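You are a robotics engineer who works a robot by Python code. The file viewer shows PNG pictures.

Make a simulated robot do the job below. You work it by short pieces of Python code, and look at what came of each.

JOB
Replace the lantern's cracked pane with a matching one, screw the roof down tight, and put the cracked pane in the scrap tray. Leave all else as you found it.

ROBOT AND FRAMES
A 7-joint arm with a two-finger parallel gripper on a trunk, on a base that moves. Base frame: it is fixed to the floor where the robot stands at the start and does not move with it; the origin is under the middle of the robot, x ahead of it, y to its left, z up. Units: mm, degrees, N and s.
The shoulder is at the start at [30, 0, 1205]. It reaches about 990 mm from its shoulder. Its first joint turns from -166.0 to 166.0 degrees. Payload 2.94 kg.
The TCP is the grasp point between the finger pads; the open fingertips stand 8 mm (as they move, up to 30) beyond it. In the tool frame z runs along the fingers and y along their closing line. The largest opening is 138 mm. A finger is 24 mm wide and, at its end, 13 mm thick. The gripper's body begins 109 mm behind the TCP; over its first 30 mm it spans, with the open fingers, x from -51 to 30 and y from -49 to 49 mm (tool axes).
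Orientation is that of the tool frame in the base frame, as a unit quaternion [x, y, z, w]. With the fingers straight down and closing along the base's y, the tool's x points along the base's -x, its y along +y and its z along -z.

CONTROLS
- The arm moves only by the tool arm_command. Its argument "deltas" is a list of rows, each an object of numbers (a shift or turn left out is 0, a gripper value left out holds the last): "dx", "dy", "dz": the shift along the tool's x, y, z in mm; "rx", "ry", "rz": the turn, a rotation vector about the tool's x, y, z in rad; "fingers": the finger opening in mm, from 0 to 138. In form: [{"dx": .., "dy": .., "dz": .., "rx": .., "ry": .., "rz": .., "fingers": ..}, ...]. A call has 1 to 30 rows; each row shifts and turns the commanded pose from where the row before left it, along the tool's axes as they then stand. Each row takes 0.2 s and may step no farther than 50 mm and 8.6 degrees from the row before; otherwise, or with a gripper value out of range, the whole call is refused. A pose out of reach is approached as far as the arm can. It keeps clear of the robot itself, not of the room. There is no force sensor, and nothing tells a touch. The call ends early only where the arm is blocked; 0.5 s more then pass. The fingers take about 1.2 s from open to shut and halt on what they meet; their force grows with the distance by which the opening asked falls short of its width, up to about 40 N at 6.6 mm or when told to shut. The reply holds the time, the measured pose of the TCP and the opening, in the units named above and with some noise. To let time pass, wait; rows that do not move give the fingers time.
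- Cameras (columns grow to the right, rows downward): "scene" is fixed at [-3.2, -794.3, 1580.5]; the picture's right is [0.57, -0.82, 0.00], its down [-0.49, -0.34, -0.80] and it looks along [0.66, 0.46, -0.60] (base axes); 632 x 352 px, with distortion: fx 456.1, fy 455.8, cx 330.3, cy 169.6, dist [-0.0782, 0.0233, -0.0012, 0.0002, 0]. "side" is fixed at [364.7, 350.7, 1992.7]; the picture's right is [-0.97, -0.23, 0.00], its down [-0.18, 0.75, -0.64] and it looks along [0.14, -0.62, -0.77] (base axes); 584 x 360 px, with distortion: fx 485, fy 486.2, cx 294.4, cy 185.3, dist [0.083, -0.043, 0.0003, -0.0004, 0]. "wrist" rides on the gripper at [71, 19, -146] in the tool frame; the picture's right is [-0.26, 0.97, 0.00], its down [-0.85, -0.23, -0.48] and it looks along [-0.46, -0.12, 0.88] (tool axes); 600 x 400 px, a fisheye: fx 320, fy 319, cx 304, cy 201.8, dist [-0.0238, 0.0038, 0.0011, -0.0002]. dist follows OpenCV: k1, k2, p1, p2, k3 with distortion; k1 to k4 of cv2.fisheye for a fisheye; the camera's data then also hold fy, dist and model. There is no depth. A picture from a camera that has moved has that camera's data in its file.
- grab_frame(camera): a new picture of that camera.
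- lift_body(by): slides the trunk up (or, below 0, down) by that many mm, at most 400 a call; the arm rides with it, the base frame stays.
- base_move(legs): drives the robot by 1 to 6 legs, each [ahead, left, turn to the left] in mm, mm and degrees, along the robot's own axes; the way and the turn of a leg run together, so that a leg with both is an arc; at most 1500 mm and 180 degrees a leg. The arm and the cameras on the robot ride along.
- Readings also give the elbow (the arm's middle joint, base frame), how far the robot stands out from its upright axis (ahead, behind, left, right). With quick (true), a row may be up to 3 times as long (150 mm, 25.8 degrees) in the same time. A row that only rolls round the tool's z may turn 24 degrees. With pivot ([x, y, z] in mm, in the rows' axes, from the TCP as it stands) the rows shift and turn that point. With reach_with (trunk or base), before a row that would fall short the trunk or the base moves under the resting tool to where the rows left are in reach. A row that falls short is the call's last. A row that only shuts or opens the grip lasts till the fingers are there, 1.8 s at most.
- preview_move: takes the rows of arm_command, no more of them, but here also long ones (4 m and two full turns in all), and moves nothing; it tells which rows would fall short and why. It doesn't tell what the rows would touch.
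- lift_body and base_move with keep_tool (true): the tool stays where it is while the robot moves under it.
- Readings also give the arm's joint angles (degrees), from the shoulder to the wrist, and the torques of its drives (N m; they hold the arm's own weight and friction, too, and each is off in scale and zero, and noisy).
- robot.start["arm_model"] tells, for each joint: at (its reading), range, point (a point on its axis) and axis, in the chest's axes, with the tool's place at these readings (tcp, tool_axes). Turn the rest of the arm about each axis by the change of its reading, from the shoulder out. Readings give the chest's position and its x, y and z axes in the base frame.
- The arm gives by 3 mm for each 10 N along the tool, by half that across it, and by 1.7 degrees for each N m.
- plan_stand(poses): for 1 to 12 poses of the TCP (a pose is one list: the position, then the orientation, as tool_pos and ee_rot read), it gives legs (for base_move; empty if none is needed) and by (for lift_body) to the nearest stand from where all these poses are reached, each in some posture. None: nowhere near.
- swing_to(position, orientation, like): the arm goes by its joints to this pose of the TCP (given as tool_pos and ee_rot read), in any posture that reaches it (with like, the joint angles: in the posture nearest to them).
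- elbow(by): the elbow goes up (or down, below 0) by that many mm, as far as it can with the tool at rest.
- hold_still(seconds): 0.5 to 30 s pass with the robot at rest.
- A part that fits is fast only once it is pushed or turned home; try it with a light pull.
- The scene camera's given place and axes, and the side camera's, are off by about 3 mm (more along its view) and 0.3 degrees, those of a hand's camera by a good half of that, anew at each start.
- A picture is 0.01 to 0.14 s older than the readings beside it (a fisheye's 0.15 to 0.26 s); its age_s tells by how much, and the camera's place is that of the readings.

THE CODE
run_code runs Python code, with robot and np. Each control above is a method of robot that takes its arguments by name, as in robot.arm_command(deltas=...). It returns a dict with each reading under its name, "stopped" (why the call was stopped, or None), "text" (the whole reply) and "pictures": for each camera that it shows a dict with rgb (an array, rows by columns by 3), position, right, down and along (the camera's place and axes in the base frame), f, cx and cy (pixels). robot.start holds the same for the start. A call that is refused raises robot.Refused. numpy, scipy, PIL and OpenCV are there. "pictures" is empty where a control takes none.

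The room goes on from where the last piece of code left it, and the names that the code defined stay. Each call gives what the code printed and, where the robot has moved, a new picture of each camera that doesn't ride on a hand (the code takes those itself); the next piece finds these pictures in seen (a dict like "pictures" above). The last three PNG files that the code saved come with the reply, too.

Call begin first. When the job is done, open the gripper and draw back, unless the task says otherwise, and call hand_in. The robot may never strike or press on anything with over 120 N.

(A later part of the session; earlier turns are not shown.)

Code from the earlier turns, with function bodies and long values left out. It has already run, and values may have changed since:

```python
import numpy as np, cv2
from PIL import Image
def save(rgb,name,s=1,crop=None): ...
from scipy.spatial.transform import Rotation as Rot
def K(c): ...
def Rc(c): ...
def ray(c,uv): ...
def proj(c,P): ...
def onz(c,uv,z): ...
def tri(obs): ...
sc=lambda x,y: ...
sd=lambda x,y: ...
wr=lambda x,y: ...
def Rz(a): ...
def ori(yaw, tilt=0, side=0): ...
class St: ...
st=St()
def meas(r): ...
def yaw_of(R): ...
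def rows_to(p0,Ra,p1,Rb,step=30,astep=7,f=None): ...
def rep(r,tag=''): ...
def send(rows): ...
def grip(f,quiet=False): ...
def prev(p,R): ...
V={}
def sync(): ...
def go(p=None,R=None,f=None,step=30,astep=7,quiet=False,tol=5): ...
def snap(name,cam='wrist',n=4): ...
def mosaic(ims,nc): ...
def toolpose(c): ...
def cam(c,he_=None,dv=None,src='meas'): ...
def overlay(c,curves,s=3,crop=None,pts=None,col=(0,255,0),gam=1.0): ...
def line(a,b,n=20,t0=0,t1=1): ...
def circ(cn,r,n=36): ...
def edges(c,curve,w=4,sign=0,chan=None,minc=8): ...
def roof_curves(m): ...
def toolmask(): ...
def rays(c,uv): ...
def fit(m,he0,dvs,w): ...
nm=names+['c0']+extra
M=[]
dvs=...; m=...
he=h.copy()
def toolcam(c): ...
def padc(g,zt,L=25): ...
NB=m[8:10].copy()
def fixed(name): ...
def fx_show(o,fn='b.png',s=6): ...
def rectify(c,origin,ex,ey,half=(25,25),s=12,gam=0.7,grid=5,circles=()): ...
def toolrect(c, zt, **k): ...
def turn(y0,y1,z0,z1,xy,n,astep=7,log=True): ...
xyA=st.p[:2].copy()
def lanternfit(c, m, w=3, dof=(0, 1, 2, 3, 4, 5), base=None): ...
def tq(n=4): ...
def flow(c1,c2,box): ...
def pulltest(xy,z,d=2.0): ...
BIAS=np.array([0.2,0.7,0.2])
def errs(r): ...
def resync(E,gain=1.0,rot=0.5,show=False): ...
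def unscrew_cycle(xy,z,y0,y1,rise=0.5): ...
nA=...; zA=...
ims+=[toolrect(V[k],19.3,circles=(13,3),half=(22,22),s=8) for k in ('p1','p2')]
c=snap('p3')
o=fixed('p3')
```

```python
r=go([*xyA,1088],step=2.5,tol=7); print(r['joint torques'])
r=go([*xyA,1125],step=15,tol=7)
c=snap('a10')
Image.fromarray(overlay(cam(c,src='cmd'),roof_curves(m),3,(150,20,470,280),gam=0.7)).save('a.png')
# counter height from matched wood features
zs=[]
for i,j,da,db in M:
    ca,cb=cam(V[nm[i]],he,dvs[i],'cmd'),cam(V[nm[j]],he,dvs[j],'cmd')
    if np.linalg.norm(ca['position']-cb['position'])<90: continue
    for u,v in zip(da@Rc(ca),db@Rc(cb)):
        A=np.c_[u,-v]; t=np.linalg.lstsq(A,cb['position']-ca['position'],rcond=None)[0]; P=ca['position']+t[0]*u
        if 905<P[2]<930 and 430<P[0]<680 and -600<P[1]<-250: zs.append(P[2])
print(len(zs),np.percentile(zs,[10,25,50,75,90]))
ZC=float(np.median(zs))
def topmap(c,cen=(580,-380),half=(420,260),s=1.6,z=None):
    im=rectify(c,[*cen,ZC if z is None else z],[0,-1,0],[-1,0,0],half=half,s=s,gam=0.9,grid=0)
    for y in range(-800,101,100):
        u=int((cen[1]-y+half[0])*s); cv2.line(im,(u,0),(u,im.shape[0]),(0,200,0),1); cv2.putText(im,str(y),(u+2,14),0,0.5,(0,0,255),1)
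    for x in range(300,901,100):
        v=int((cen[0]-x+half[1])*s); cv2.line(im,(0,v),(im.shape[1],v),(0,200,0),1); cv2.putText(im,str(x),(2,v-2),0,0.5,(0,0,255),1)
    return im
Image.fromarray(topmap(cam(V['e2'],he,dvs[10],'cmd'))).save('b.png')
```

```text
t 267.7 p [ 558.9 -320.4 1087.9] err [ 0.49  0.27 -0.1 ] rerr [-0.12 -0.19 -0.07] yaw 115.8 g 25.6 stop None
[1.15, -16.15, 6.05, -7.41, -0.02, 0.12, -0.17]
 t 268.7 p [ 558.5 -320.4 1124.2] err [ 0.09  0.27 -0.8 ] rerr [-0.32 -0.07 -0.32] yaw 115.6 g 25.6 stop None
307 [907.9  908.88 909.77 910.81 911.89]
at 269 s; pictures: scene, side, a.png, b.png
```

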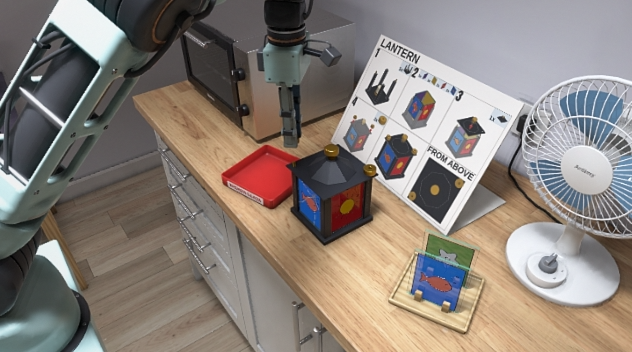

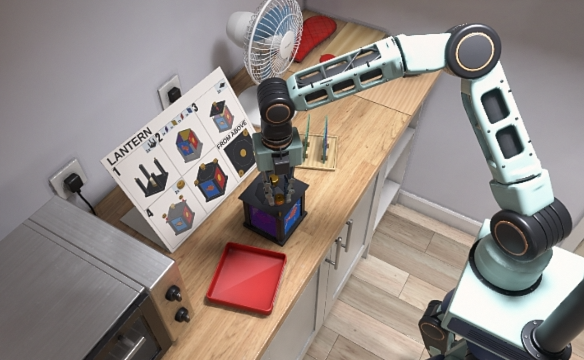

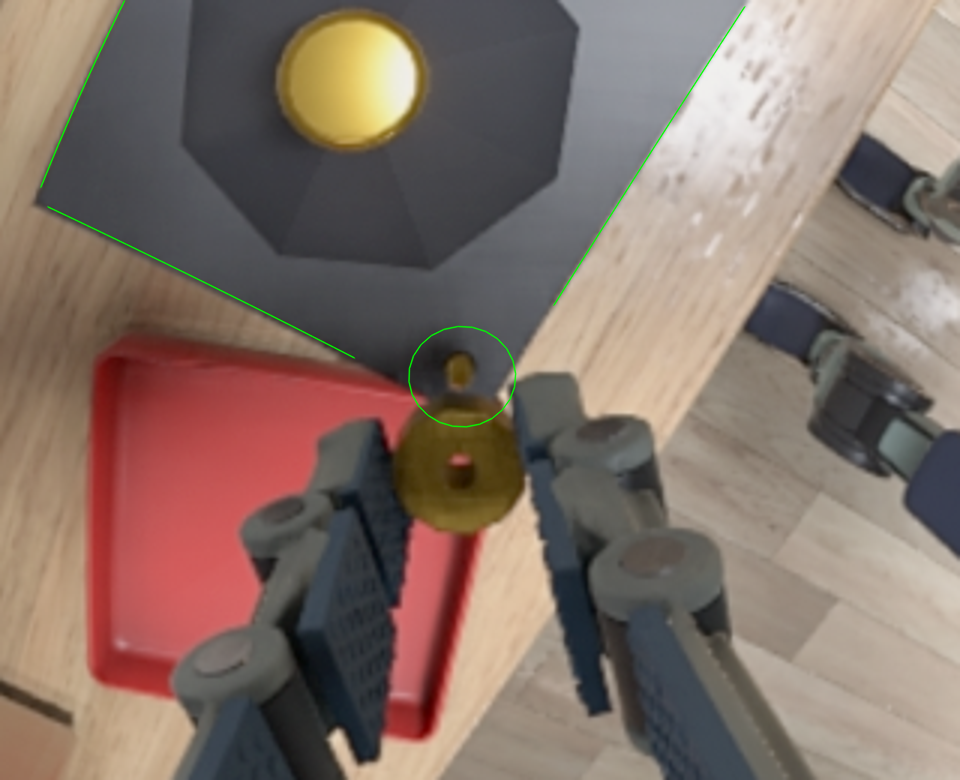

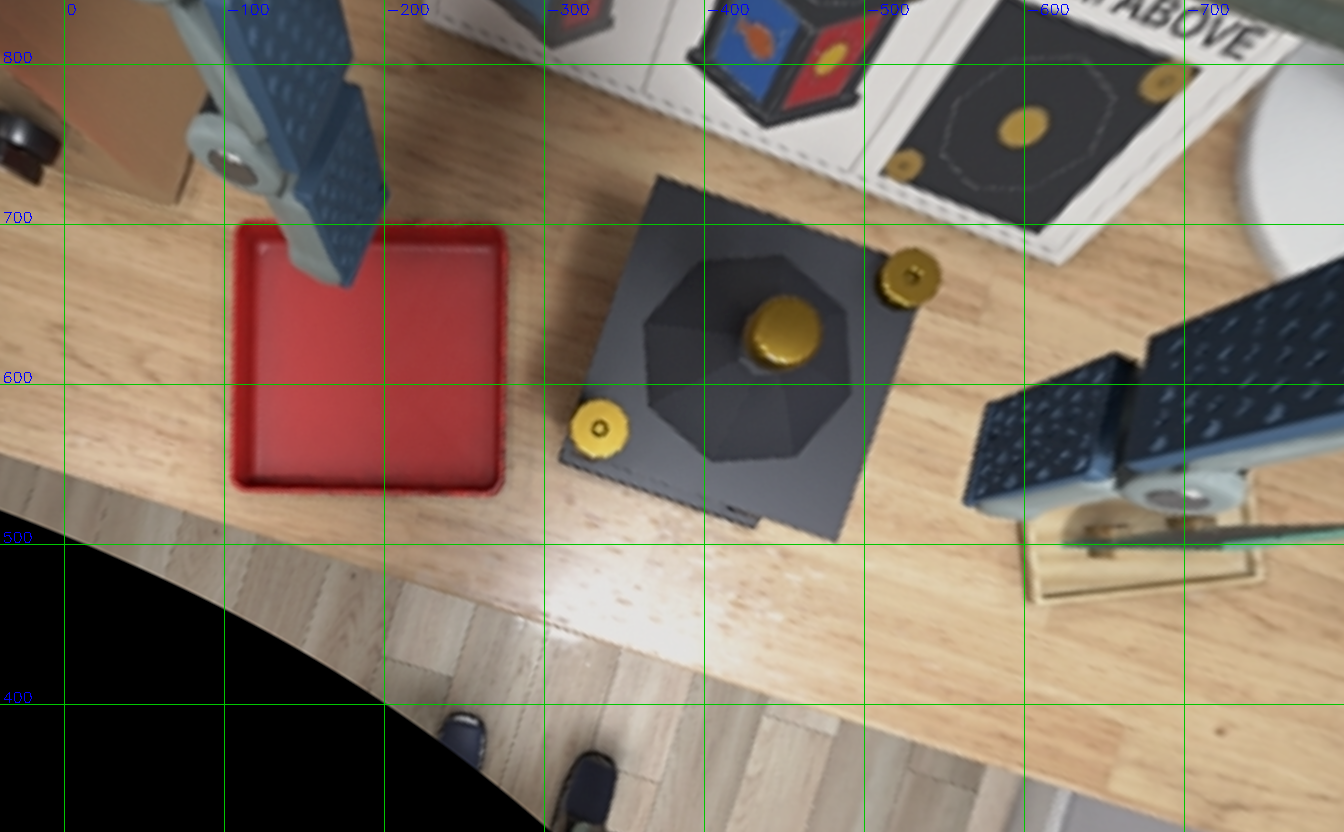

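```python
PA=np.array([455,-515.]); PB=np.array([418,-625.])
E=[errs(go([*xyA,1150]))]
E.append(errs(go([*PA,1150],ori(115.9))))
E.append(errs(go([*PA,1060]))); E.append(errs(go([*PA,990],step=25)))
resync(E,show=True)
go([*PA,955],ori(115.9),step=12); print(tq())
c=snap('pa0'); fx=fixed('pa0')
for z in (947,944,942.5,941.5):
    r=go([*PA,z],step=2); print(tq(3))
fx2=fixed('pa1')
Image.fromarray(np.hstack([overlay(fx['scene'],[],8,(310,215,400,305)),overlay(fx2['scene'],[],8,(310,215,400,305))])).save('a.png')
```

```text
t 269.8 p [ 559.9 -320.7 1149. ] err [ 1.49 -0.03 -1.  ] rerr [-0.26  0.02 -0.17] yaw 115.7 g 25.6 stop None
 t 271.8 p [ 455.9 -512.4 1149.1] err [ 0.9  2.6 -0.9] rerr [-0.26  0.02 -0.17] yaw 115.7 g 25.6 stop None
 t 272.9 p [ 455.  -513.1 1059.1] err [ 0.   1.9 -0.9] rerr [-0.26  0.02 -0.17] yaw 115.7 g 25.6 stop None
 t 274.0 p [ 455.4 -513.4  988.9] err [ 0.4  1.6 -1.1] rerr [-0.41 -0.01 -0.17] yaw 115.7 g 25.6 stop None
  resync [ 0.5   0.82 -1.18 -0.29  0.02 -0.17] sd [0.56 0.97 0.08 0.07 0.02 0.  ]
 t 275.1 p [ 454.3 -514.8  954.3] err [-0.7  0.2 -0.7] rerr [-0.26  0.02 -0.17] yaw 115.7 g 25.6 stop None
[  1.15 -16.29   6.12  -5.18  -0.05   0.07  -0.09]
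 t 278.8 p [ 455.7 -513.9  946.4] err [ 0.7  1.1 -0.6] rerr [-0.32 -0.07 -0.32] yaw 115.6 g 25.6 stop None
[  1.05 -16.36   6.12  -4.89  -0.1    0.08  -0.08]
 t 280.9 p [ 456.4 -514.9  943.2] err [ 1.4  0.1 -0.8] rerr [-0.32 -0.07 -0.32] yaw 115.6 g 25.6 stop None
[  1.29 -16.3    6.16  -5.01  -0.06   0.09  -0.11]
 t 283.0 p [ 454.8 -514.8  944.2] err [-0.2  0.2  1.7] rerr [-0.32 -0.07 -0.32] yaw 115.6 g 25.6 stop None
[  1.16 -16.46   6.19  -4.84  -0.06   0.03  -0.08]
 t 285.0 p [ 455.5 -514.6  942.9] err [0.5 0.4 1.4] rerr [-0.32 -0.07 -0.32] yaw 115.6 g 25.6 stop None
[  1.08 -16.49   6.27  -4.89  -0.08   0.07  -0.08]
at 287 s; pictures: scene, side, a.png
```

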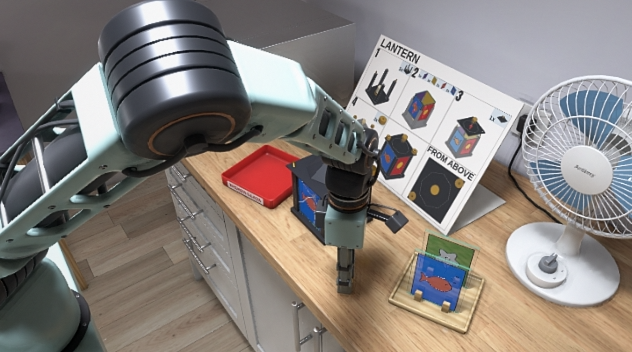

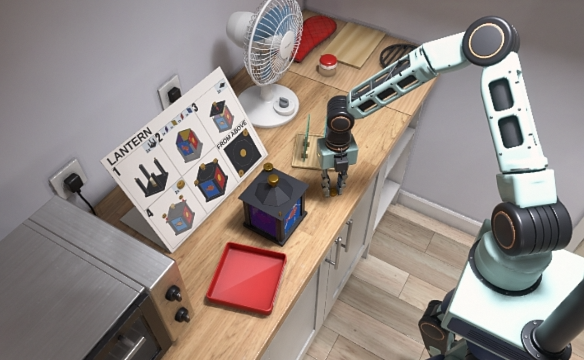

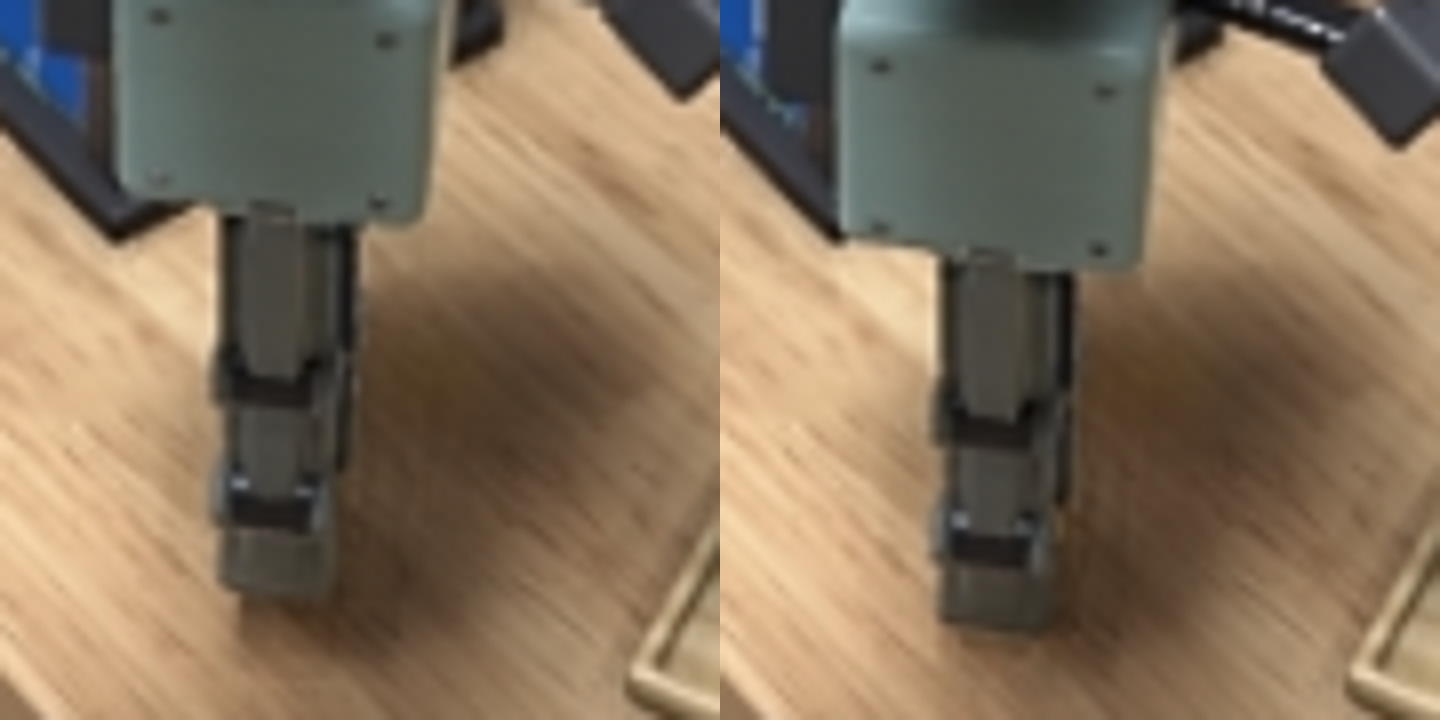

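```python
def touch_down(xy,zs,thr=0.6,n=3):
    t0=tq(n)
    for z in zs:
        r=go([*xy,z],step=2,quiet=True,tol=7); t=tq(n); print(z,r['tool_pos'],t-t0)
        if t[1]-t0[1]>thr: return z
    return None
zc=touch_down(PA,[940.5,939.5,938.5,937.5])
print(zc,st.last['text'])
c=snap('pa2'); a=toolrect(c,19.8,circles=(13,3),half=(30,30))
Image.fromarray(a).save('a.png')
```

```text
940.5 [455.6, -514.6, 942.9] [ 0.14  0.81 -0.3   0.49 -0.02  0.04  0.03]
940.5 t: 288.4
tool_pos: [455.6, -514.6, 942.9]
ee_rot: [0.846, -0.533, 0.002, 0.002]
grip_width: 25.6
joint angles: [50.0, 47.8, 49.7, 108.7, -49.8, 48.0, -105.8]
joint torques: [0.33, -15.04, 5.14, -4.83, -0.16, -0.08, -0.1]
elbow: [179.8, -534.3, 1429.7]
joints allow a turn about the tool's z of: [360.0, -80.0]
trunk travel left (down, up): [-427.0, 27.0]
robot x, y, heading: [18.7, -276.9, -16.7]
stands out: [544.0, 283.0, 283.0, 283.0]
chest position: [15.8, -277.7, 1206.3]
chest axes: [[0.9575, -0.2885, 0.0002], [0.2885, 0.9575, 0.0], [-0.0002, 0.0001, 1.0]]
at 290 s; pictures: scene, side, a.png
```

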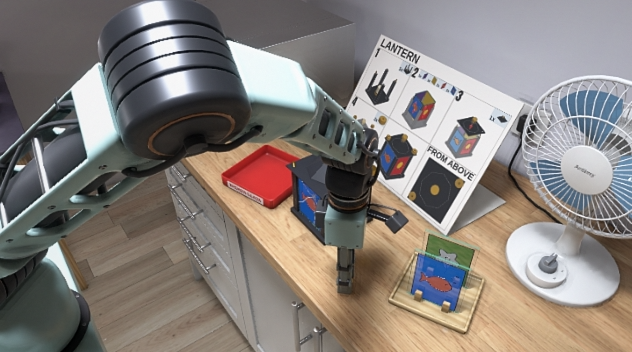

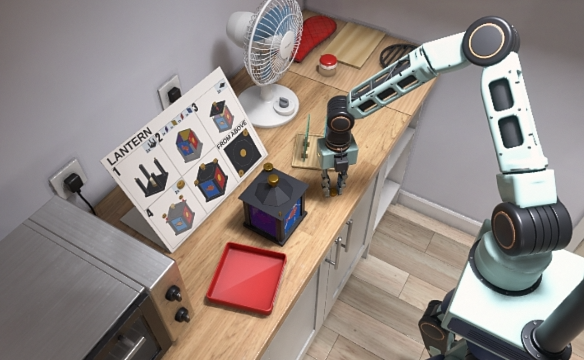

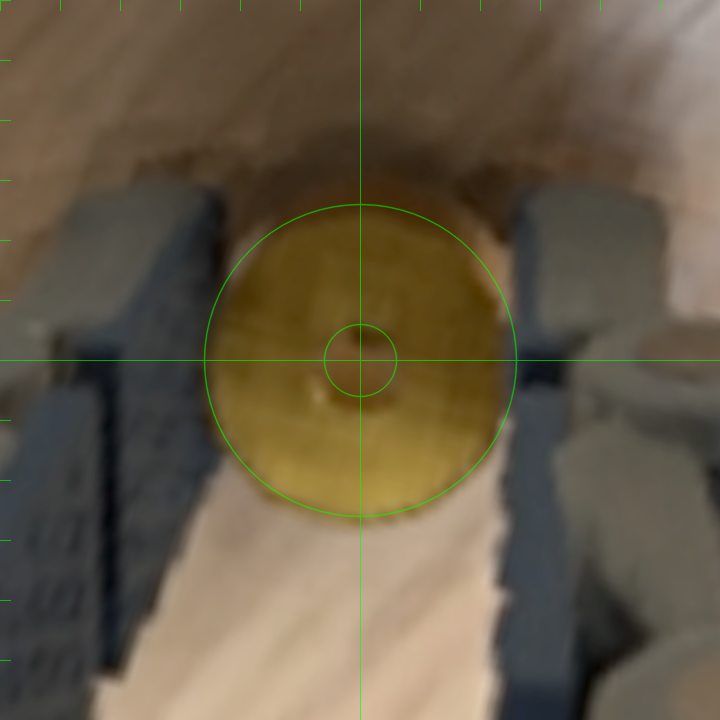

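```python
grip(38); c=snap('pa3'); a=toolrect(c,19.8,circles=(13,3),half=(30,30))
go([*PA,975],step=10,tol=7)
E=[errs(go([*PA,1060],tol=7)),errs(go([*PA,1150],tol=7))]
E.append(errs(go([540,-470,1150],ori(25.9),tol=7)))
resync(E,show=True)
r=robot.elbow(by=150); print(r['text'])
E=[errs(r)]
E.append(errs(go([*NB,1150],ori(-64.1)))); E.append(errs(go([*NB,1120]))); E.append(errs(go([*NB,1090],step=15)))
resync(E,show=True)
go([*NB,1085],ori(-64.1),step=5)
c=snap('b1'); b=toolrect(c,1085-1049.6,circles=(13,3),half=(30,30))
Image.fromarray(np.hstack([a,b])).save('a.png')
Image.fromarray(overlay(cam(c,src='cmd'),roof_curves(m),3,(150,0,470,280),gam=0.7)).save('b.png')
print(st.last['text'])
```

```text
grip t 291.1 p [ 454.4 -514.7  940.6] err [-0.6  0.3  0.1] rerr [0.12 0.19 0.09] yaw 116.0 g 38.2 stop None
 t 292.9 p [ 455.  -514.4  975.5] err [0.  0.6 0.5] rerr [0.16 0.04 0.09] yaw 116.0 g 38.2 stop None
 t 294.0 p [ 455.9 -514.8 1060.1] err [0.9 0.2 0.1] rerr [0.06 0.1  0.09] yaw 116.0 g 38.2 stop None
 t 295.1 p [ 455.3 -514.4 1149.2] err [ 0.3  0.6 -0.8] rerr [0.06 0.1  0.09] yaw 116.0 g 38.2 stop None
 t 298.0 p [ 541.  -469.2 1151.3] err [1.  0.8 1.3] rerr [-0.05  0.22 -0.13] yaw 25.8 g 38.2 stop None
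  resync [ 0.53 -0.17 -0.    0.02  0.14  0.01] sd [0.31 0.25 0.86 0.05 0.06 0.11]
t: 299.1
tool_pos: [541.0, -469.1, 1151.3]
ee_rot: [-0.224, 0.975, -0.001, 0.0]
grip_width: 38.2
joint angles: [15.1, 26.9, 16.1, 84.7, -7.7, 69.5, -40.7]
joint torques: [1.76, -17.69, 1.89, -7.58, -0.1, 0.05, -0.07]
elbow: [215.2, -379.6, 1517.1]
out of reach, approached as far as the arm can: row 1
trunk travel left (down, up): [-427.0, 27.0]
robot x, y, heading: [18.7, -276.9, -16.7]
stands out: [612.0, 283.0, 283.0, 283.0]
chest position: [15.9, -276.4, 1207.4]
chest axes: [[0.9575, -0.2885, 0.0], [0.2885, 0.9575, -0.0003], [0.0001, 0.0003, 1.0]]
 t 302.2 p [ 624.  -458.  1150.6] err [ 0.14 -0.7   0.6 ] rerr [ 0.28  0.23 -0.01] yaw -64.1 g 38.2 stop None
 t 302.8 p [ 623.7 -455.9 1122. ] err [-0.16  1.4   2.  ] rerr [0.22 0.13 0.09] yaw -64.0 g 38.2 stop None
 t 303.6 p [ 622.6 -457.3 1091.2] err [-1.26 -0.    1.2 ] rerr [0.16 0.04 0.25] yaw -63.9 g 38.2 stop None
  resync [-0.4  -0.26  1.07  0.13  0.08  0.07] sd [0.65 0.84 0.5  0.15 0.12 0.11]
 t 304.4 p [ 622.9 -455.1 1084.8] err [-0.96  2.2  -0.2 ] rerr [-0.22 -0.13 -0.01] yaw -64.1 g 38.2 stop None
t: 304.4
tool_pos: [622.9, -455.1, 1084.8]
ee_rot: [0.531, 0.848, -0.001, 0.002]
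grip_width: 38.2
joint angles: [-1.6, 41.6, -2.1, 70.1, 1.4, 68.1, 46.7]
joint torques: [1.05, -21.43, 0.34, -7.95, -0.16, 0.06, -0.09]
elbow: [300.8, -356.2, 1455.7]
joints allow a turn about the tool's z of: [140.0, -240.0]
trunk travel left (down, up): [-427.0, 27.0]
robot x, y, heading: [18.7, -276.9, -16.7]
stands out: [688.0, 283.0, 283.0, 283.0]
chest position: [15.7, -276.6, 1207.4]
chest axes: [[0.9575, -0.2885, 0.0002], [0.2885, 0.9575, -0.0001], [-0.0001, 0.0002, 1.0]]
at 305 s; pictures: scene, side, a.png, b.png
```

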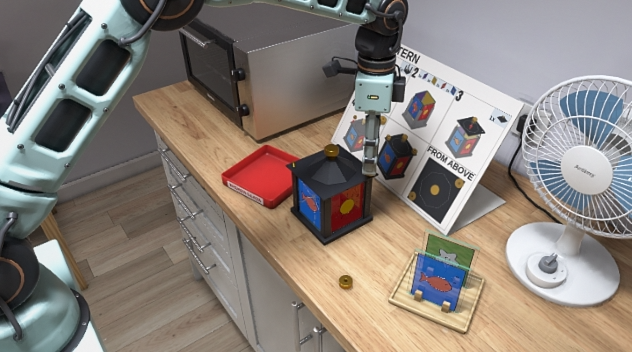

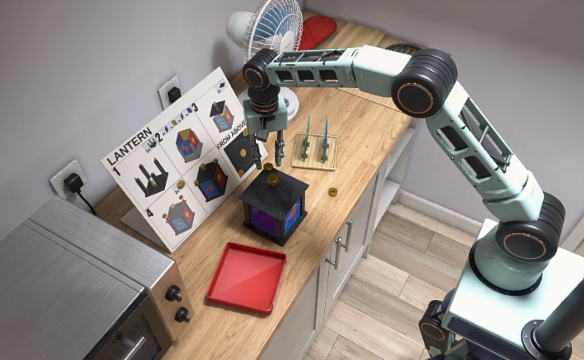

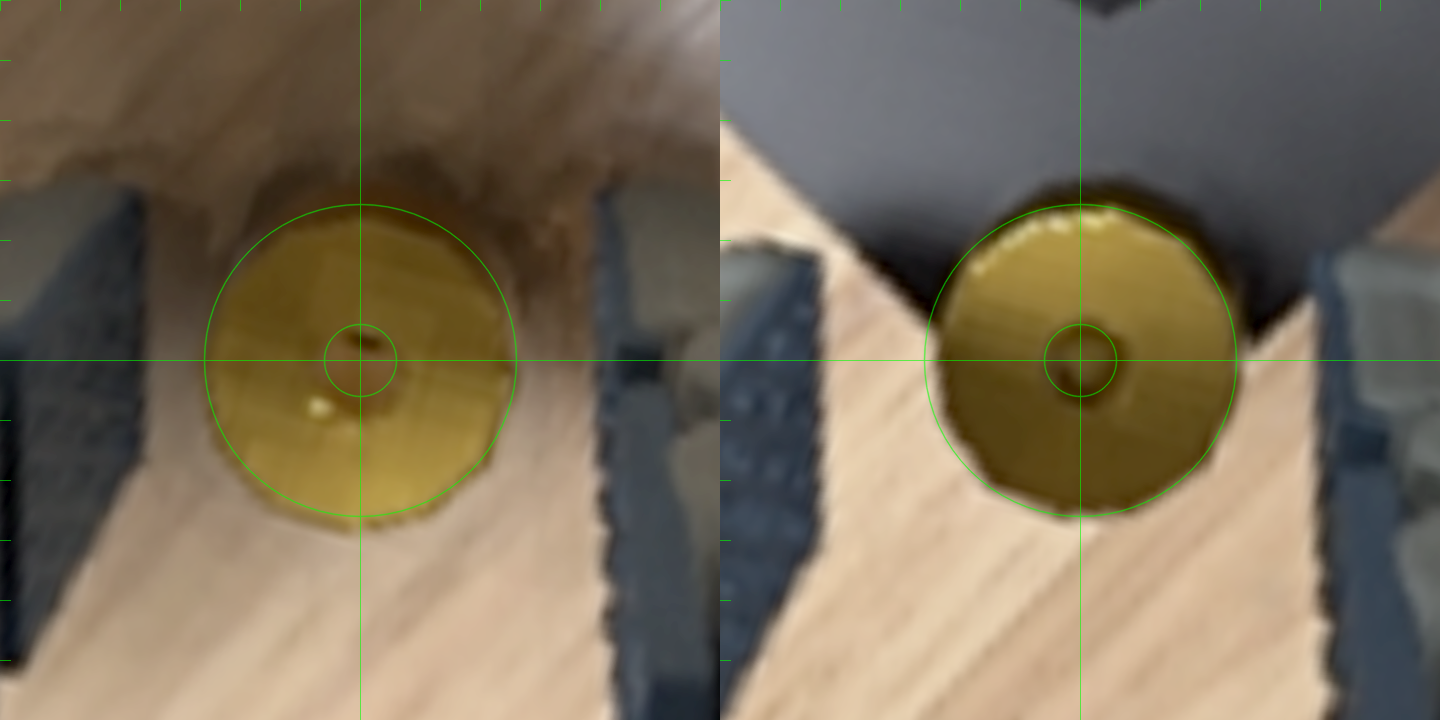

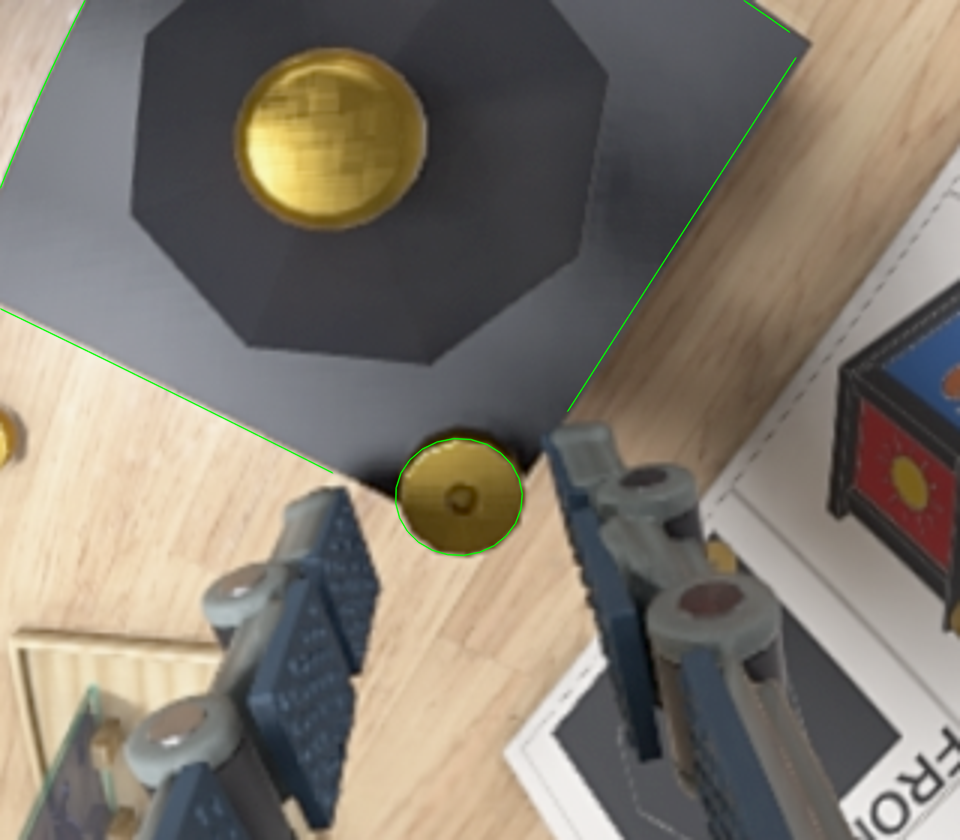

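```python
xyB=NB+[0.7,0.0]
go([*xyB,1073],step=8); go([*xyB,1069],step=3)
c=snap('b2'); a=toolrect(c,19.4,circles=(13,3),half=(25,25))
r=grip(15); assert 24<r['grip_width']<27.5
turn(-64.1,-44.1,1069,1069,xyB,4,astep=2.5)
turn(-44.1,115.9,1069,1069.5,xyB,3)
zB=1069.5;nB=1
c=snap('b3'); b=toolrect(c,19.4,circles=(13,3),half=(25,25))
Image.fromarray(np.hstack([a,b])).save('a.png')
Image.fromarray(overlay(cam(c,src='cmd'),roof_curves(m),2.5,(150,50,470,330),gam=0.7)).save('b.png')
```

```text
t 305.6 p [ 623.2 -456.2 1072.6] err [-1.36  1.1  -0.4 ] rerr [-0.16 -0.04 -0.01] yaw -64.1 g 38.2 stop None
 t 306.3 p [ 625.2 -457.3 1068. ] err [ 0.64 -0.   -1.  ] rerr [-0.06 -0.1  -0.01] yaw -64.1 g 38.2 stop None
grip t 307.6 p [ 624.9 -457.5 1068.2] err [ 0.34 -0.2  -0.8 ] rerr [-0.16 -0.04 -0.01] yaw -64.1 g 26.0 stop None
yaw -59 dyaw -0.2 err [ 0.34 -0.1  -0.8 ] g 26.0 [1.41, -21.25, 1.01, -8.12, -0.08, 0.02, -0.09]
yaw -54 dyaw 0.1 err [ 0.44 -0.1  -0.8 ] g 26.0 [1.45, -20.64, 1.09, -8.03, -0.09, -0.02, -0.1]
yaw -49 dyaw -0.2 err [ 0.44 -0.   -0.8 ] g 26.0 [1.64, -21.27, 1.25, -7.91, -0.2, 0.07, -0.14]
yaw -44 dyaw 0.1 err [ 0.54 -0.   -0.8 ] g 26.0 [1.47, -20.81, 1.23, -8.0, -0.2, 0.1, -0.09]
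yaw 9 dyaw 0.3 err [1.64 1.9  0.13] g 26.0 [2.89, -20.79, 1.43, -7.36, -0.53, 0.56, -0.12]
yaw 63 dyaw 0.2 err [ 0.14  2.9  -1.43] g 26.0 [3.39, -20.09, 1.9, -7.25, -0.89, 0.03, -0.11]
yaw 116 dyaw 0.2 err [-1.26  2.3  -0.9 ] g 26.0 [3.03, -20.35, 3.32, -7.93, -1.0, -0.78, -0.07]
at 317 s; pictures: scene, side, a.png, b.png
```

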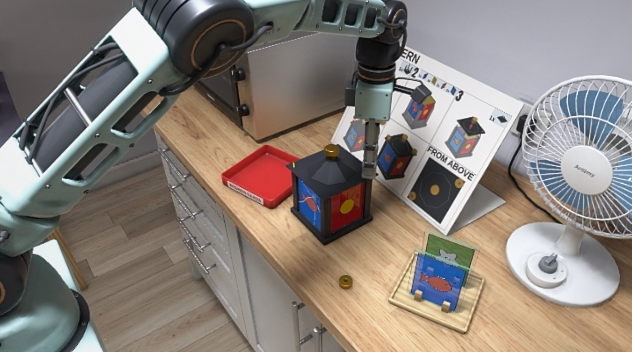

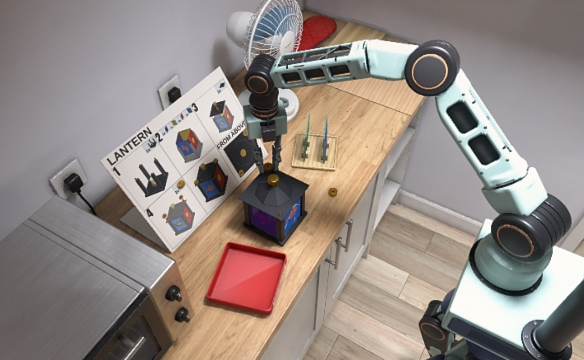

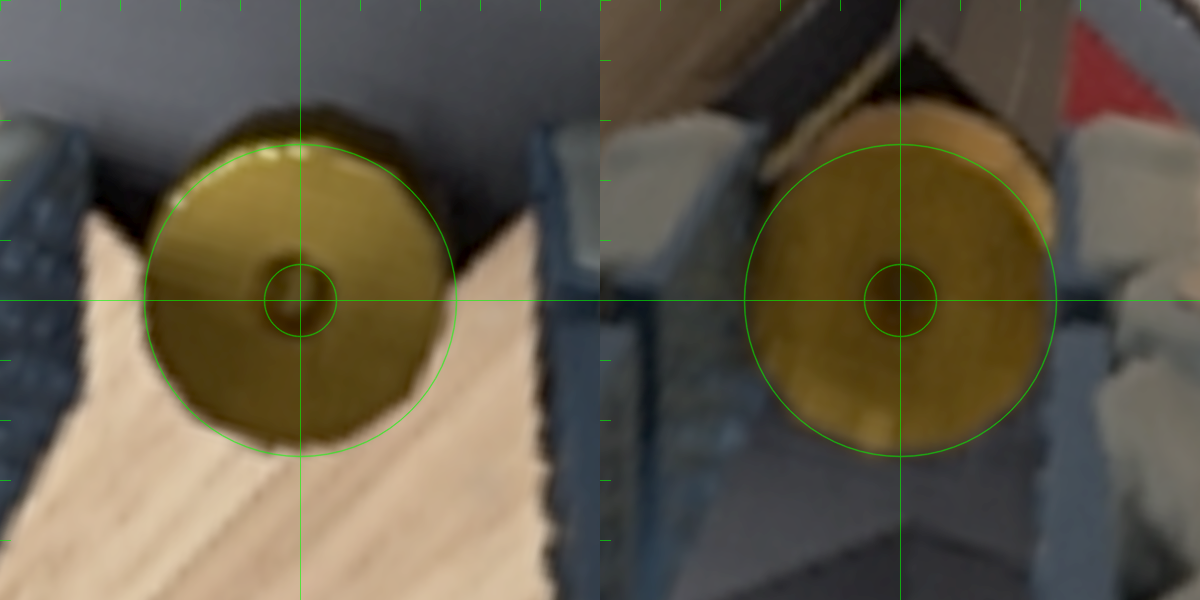

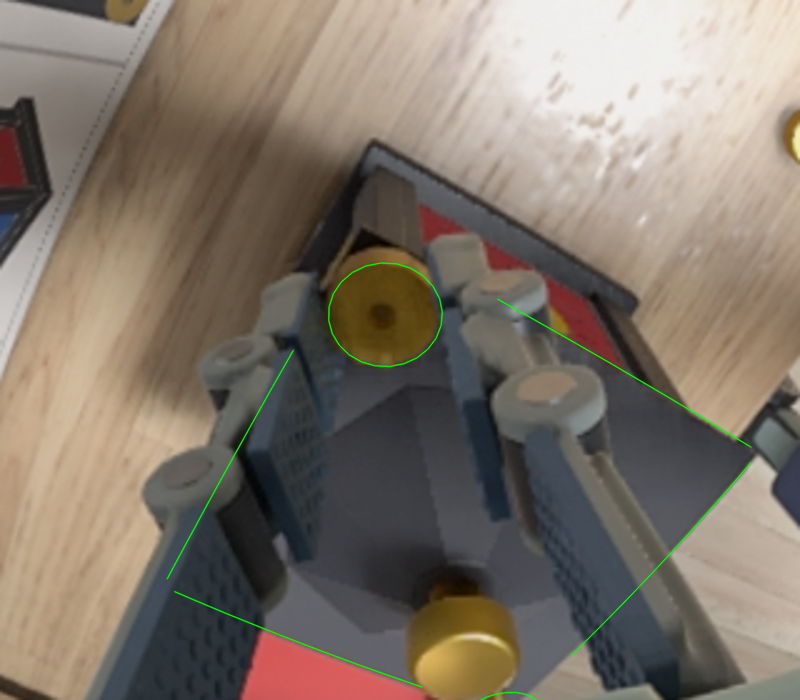

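```python
xyB=NB+[0.2,0.2]
ims=[]
for i in range(7):
    zB=unscrew_cycle(xyB,zB,-64.1,115.9); nB+=1
    ims.append(toolrect(V['pre'],19.4,circles=(13,3),half=(22,22),s=7))
    print('half turns',nB,zB)
    if nB>=7:
        dz=pulltest(xyB,zB,3)
        print(flow(V['p1'],V['p2'],(280,240,350,320)),flow(V['p1'],V['p2'],(280,60,340,100)))
        if abs(dz)>1.0: break
        go([*xyB,zB+1.5],step=1,quiet=True)
ims+=[toolrect(V[k],19.4,circles=(13,3),half=(22,22),s=7) for k in ('p1','p2')]
Image.fromarray(mosaic(ims,5)).save('a.png')
```

```text
resync [-1.06  0.17 -1.98 -0.05 -0.1  -0.01] sd [0.14 0.86 0.45 0.08 0.07 0.14]
grip 25.6 [0.24 0.6  0.6 ]
turned 25.6 [-0.36  1.8   0.2 ] [2.44, -20.47, 4.26, -8.3, -0.54, -0.47, -0.15]
half turns 2 1070.0
  resync [ 1.02 -0.58  0.6   0.09 -0.25  0.05] sd [0.18 0.3  0.46 0.13 0.08 0.19]
grip 25.8 [-0.86  1.2   0.1 ]
turned 25.8 [-0.56  0.8   0.1 ] [1.08, -20.39, 4.56, -7.7, -0.21, 0.25, -0.14]
half turns 3 1070.5
  resync [-0.08  0.27 -1.03  0.02 -0.01 -0.19] sd [0.36 0.19 0.81 0.13 0.09 0.2 ]
grip 25.4 [ 0.14 -0.    0.3 ]
turned 25.4 [-0.86  0.4   0.6 ] [1.92, -19.98, 4.52, -6.45, -0.13, 0.03, -0.06]
half turns 4 1071.0
  resync [ 0.32  0.25 -0.38  0.07  0.02 -0.17] sd [0.38 0.44 0.19 0.1  0.12 0.2 ]
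grip 25.7 [ 0.34 -0.9  -0.1 ]
turned 25.7 [0.24 0.7  0.2 ] [1.35, -20.05, 5.02, -7.23, -0.05, 0.18, -0.18]
half turns 5 1071.5
  resync [-0.26 -0.25 -0.93 -0.13  0.05 -0.23] sd [0.39 0.65 0.3  0.11 0.1  0.18]
grip 25.3 [-0.06  0.4   0.9 ]
turned 25.3 [-0.46  0.5   0.9 ] [0.47, -19.4, 5.3, -5.23, 0.39, 0.54, -0.1]
half turns 6 1072.0
  resync [ 0.09  0.3   0.15 -0.2  -0.02 -0.04] sd [0.59 0.56 0.5  0.12 0.09 0.17]
grip 25.7 [ 0.64  0.9  -0.4 ]
turned 25.7 [0.24 0.4  0.4 ] [0.56, -21.09, 5.28, -6.21, 0.33, 0.78, -0.13]
half turns 7 1072.5
  pull dz 0.1 z 1072.9 tq2 -20.27 -24.13
[ 0.1  -0.05  1.  ] [-0.31  0.06  1.  ]
  resync [-0.28  0.35 -1.05  0.09 -0.06 -0.17] sd [0.29 0.47 0.43 0.06 0.04 0.17]
grip 25.5 [-1.06 -0.3  -0.2 ]
turned 25.5 [-1.06 -0.4  -0.2 ] [1.57, -19.94, 5.2, -6.78, -0.1, 0.0, -0.07]
half turns 8 1073.0
  pull dz 3.3 z 1072.8 tq2 -20.77 -21.13
[-0.37 -2.4   1.  ] [-0.18 -0.21  1.  ]
at 417 s; pictures: scene, side, a.png
```

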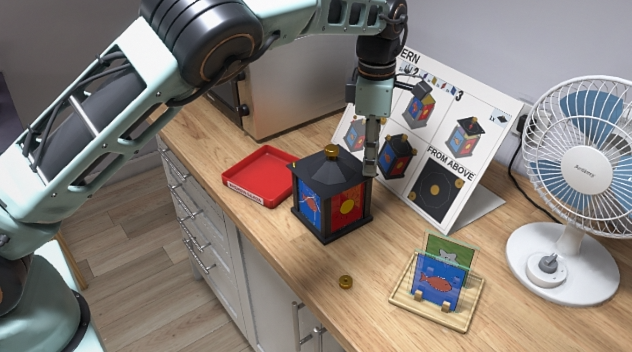

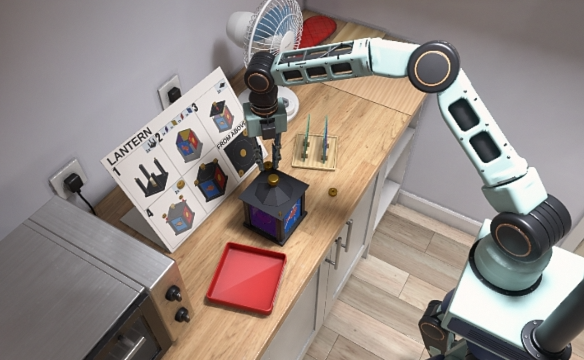

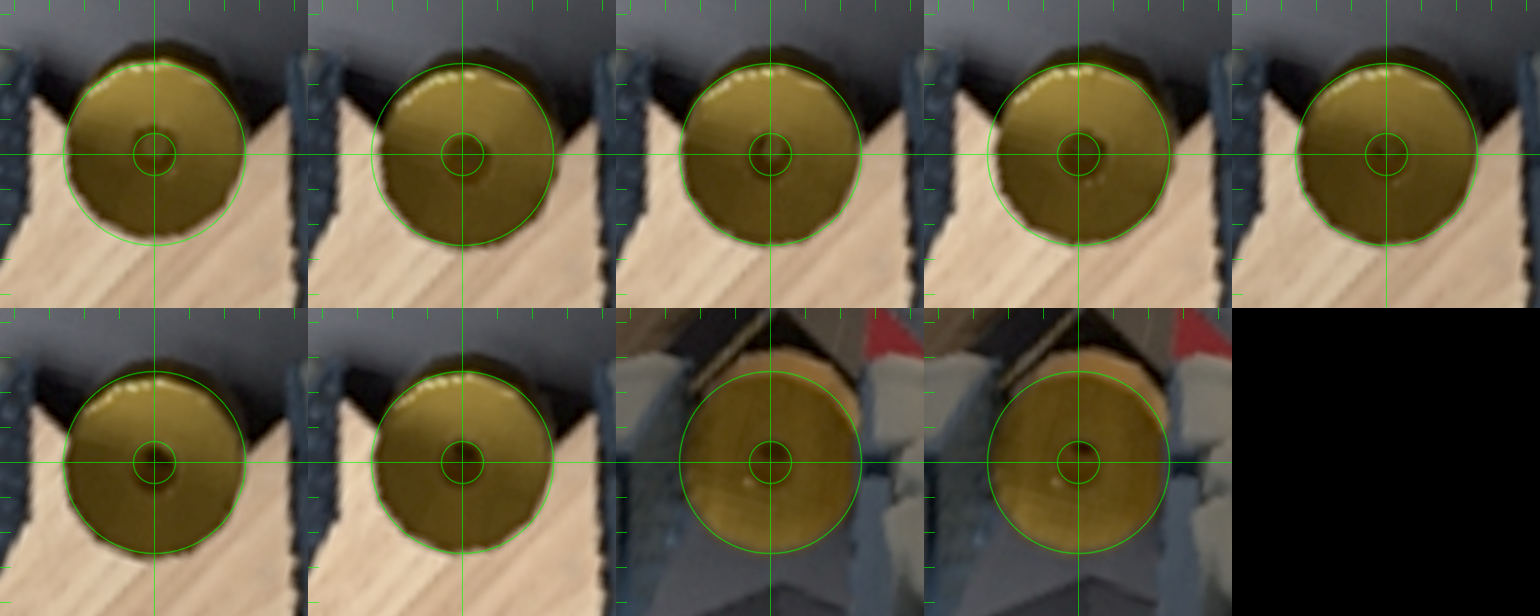

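```python
r=go([*xyB,1088],step=2.5,tol=7); print(r['joint torques'])
E=[errs(go([*xyB,1150],step=20,tol=7))]
c=snap('b10'); Image.fromarray(overlay(cam(c,src='cmd'),roof_curves(m),2.5,(150,20,470,300),gam=0.7)).save('a.png')
PB=np.array([420,-600.])
E.append(errs(go([500,-540,1150],ori(70.9))))
r=robot.elbow(by=100); print(r['joint angles'],r['elbow'])
E.append(errs(go([*PB,1150],ori(70.9))))
E.append(errs(go([*PB,1060]))); E.append(errs(go([*PB,990],step=25)))
resync(E,show=True)
go([*PB,952],ori(70.9),step=12); go([*PB,945],step=3)
zc=touch_down(PB,[943.5,942.5,941.5,940.5,939.5,938.5])
print(zc,st.last['text'])
c=snap('pb2'); Image.fromarray(toolrect(c,19.8,circles=(13,3),half=(30,30),s=8)).save('b.png')
```

```text
t 418.2 p [ 623.4 -457.  1087.4] err [-0.66  0.1  -0.6 ] rerr [-0.26  0.02  0.09] yaw 116.0 g 25.5 stop None
[0.74, -20.99, 4.87, -7.63, -0.04, 0.09, -0.11]
 t 419.5 p [ 625.1 -456.2 1149.5] err [ 1.04  0.9  -0.5 ] rerr [-0.26  0.02  0.09] yaw 116.0 g 25.5 stop None
 t 421.8 p [ 499.2 -539.5 1149.8] err [-0.8  0.5 -0.2] rerr [ 0.16 -0.03 -0.18] yaw 70.7 g 25.5 stop None
[31.7, 27.1, 26.9, 86.4, -12.5, 69.6, -90.8] [184.3, -419.6, 1510.9]
 t 423.8 p [ 420.  -599.1 1150.2] err [0.  0.9 0.2] rerr [-0.04  0.25 -0.02] yaw 70.9 g 25.5 stop None
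 t 424.9 p [ 421.8 -597.5 1060.9] err [1.8 2.5 0.9] rerr [-0.2   0.28 -0.02] yaw 70.9 g 25.5 stop None
 t 425.9 p [ 420.4 -599.1  991.6] err [0.4 0.9 1.6] rerr [-0.04  0.25 -0.02] yaw 70.9 g 25.5 stop None
  resync [ 0.29  0.44  0.2  -0.07  0.16 -0.03] sd [0.89 0.7  0.76 0.15 0.13 0.09]
 t 427.1 p [ 418.1 -599.4  953.3] err [-1.9  0.6  1.3] rerr [0.25 0.04 0.04] yaw 70.9 g 25.5 stop None
 t 427.9 p [ 418.9 -599.9  944.3] err [-1.1  0.1 -0.7] rerr [0.25 0.04 0.04] yaw 70.9 g 25.5 stop None
943.5 [420.8, -600.2, 944.1] [ 0.04  0.06 -0.07  0.08 -0.04  0.03  0.01]
942.5 [420.8, -600.2, 944.1] [-0.05  1.61 -0.64  0.91 -0.04 -0.04 -0.03]
942.5 t: 431.8
tool_pos: [420.8, -600.2, 944.1]
ee_rot: [-0.58, 0.814, 0.002, 0.001]
grip_width: 25.5
joint angles: [38.1, 39.4, 19.0, 104.3, -18.5, 39.4, -96.4]
joint torques: [0.64, -16.6, 2.39, -5.71, -0.21, -0.12, -0.02]
elbow: [200.1, -490.4, 1465.7]
joints allow a turn about the tool's z of: [330.0, -110.0]
trunk travel left (down, up): [-427.0, 27.0]
robot x, y, heading: [18.7, -276.9, -16.7]
stands out: [528.0, 283.0, 283.0, 290.0]
chest position: [15.8, -276.6, 1208.1]
chest axes: [[0.9575, -0.2885, 0.0002], [0.2885, 0.9575, -0.0001], [-0.0001, 0.0001, 1.0]]
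at 434 s; pictures: scene, side, a.png, b.png
```

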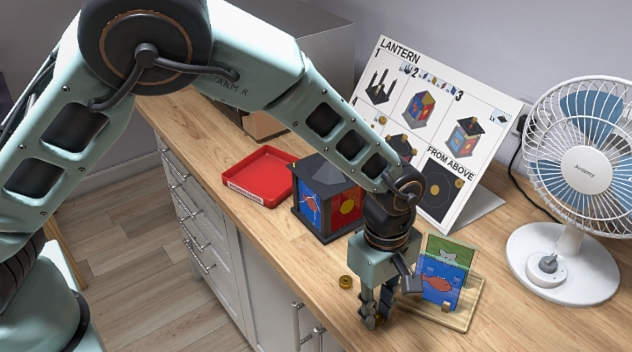

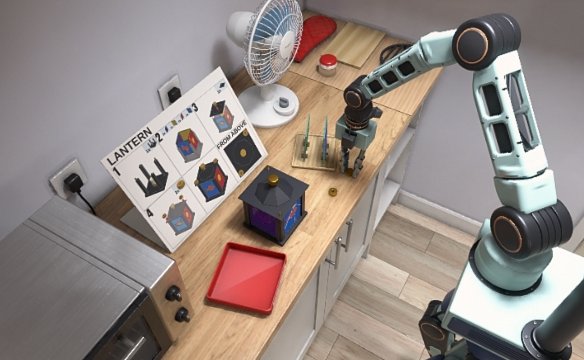

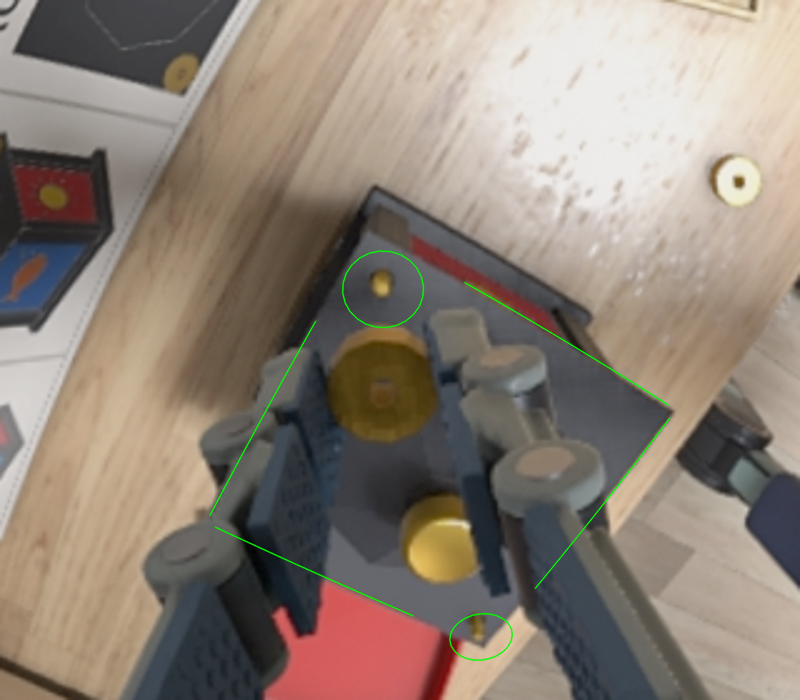

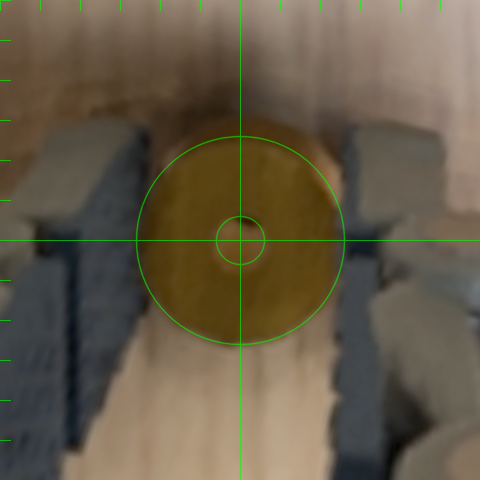

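```python
grip(38)
go([*PB,975],step=10,tol=7)
E=[errs(go([*PB,1060],tol=7)),errs(go([*PB,1130],tol=7))]
grip(138)
E.append(errs(go([440,-620,1130],ori(5),tol=7)))
resync(E,show=True)
go([440,-650,1080],ori(5,-20)); c=snap('r1')
go([440,-650,1130],ori(5,-20)); go([450,-760,1150],ori(-19)); c2=snap('r2')
print(st.last['text'])
save(np.ascontiguousarray(c['rgb'][::-1,::-1]),'a.png',4,(170,120,450,380))
Image.fromarray(topmap(cam(c2,src='cmd'),cen=(520,-720),half=(330,260),s=1.8)).save('b.png')
save(c2['rgb'],'c.png',2)
```

```text
grip t 434.4 p [ 420.5 -599.2  943.1] err [0.5 0.8 0.6] rerr [0.25 0.04 0.04] yaw 70.9 g 37.8 stop None
 t 435.7 p [ 419.6 -600.   973.1] err [-0.4  0.  -1.9] rerr [0.25 0.04 0.04] yaw 70.9 g 37.8 stop None
 t 436.8 p [ 417.5 -600.9 1059.7] err [-2.5 -0.9 -0.3] rerr [ 0.07 -0.09  0.04] yaw 70.9 g 37.8 stop None
 t 437.9 p [ 418.7 -599.5 1130.7] err [-1.3  0.5  0.7] rerr [ 0.23 -0.12  0.04] yaw 70.9 g 37.8 stop None
grip t 439.0 p [ 418.  -601.1 1130.1] err [-2.  -1.1  0.1] rerr [ 0.23 -0.12  0.14] yaw 71.0 g 137.9 stop None
 t 441.4 p [ 438.9 -619.1 1129.2] err [-1.1  0.9 -0.8] rerr [ 0.35 -0.1  -0.3 ] yaw 4.7 g 137.9 stop None
  resync [-1.83 -0.53 -0.33  0.21 -0.1  -0.07] sd [0.62 0.77 0.62 0.12 0.01 0.16]
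 t 442.4 p [ 440.9 -650.5 1079.8] err [ 0.9 -0.5 -0.2] rerr [-0.07  0.17 -0.01] yaw 5.0 g 137.9 stop None
 t 443.7 p [ 440.8 -649.5 1130.1] err [0.8 0.5 0.1] rerr [-0.17  0.28 -0.14] yaw 4.9 g 137.9 stop None
 t 445.2 p [ 451.4 -760.1 1150.7] err [ 1.4 -0.1  0.7] rerr [0.   0.   0.11] yaw -18.9 g 137.9 stop None
t: 445.2
tool_pos: [451.4, -760.1, 1150.7]
ee_rot: [0.164, 0.986, 0.0, 0.0]
grip_width: 137.9
joint angles: [34.5, 43.9, 3.8, 55.2, -2.6, 81.1, -29.3]
joint torques: [1.28, -21.87, 1.12, -7.89, -0.16, 0.02, -0.13]
elbow: [214.5, -499.9, 1440.1]
joints allow a turn about the tool's z of: [220.0, -160.0]
trunk travel left (down, up): [-427.0, 27.0]
robot x, y, heading: [18.7, -276.9, -16.7]
stands out: [607.0, 283.0, 283.0, 430.0]
chest position: [15.9, -276.5, 1208.1]
chest axes: [[0.9575, -0.2885, 0.0001], [0.2885, 0.9575, -0.0002], [0.0, 0.0003, 1.0]]
at 446 s; pictures: scene, side, a.png, b.png, c.png
```

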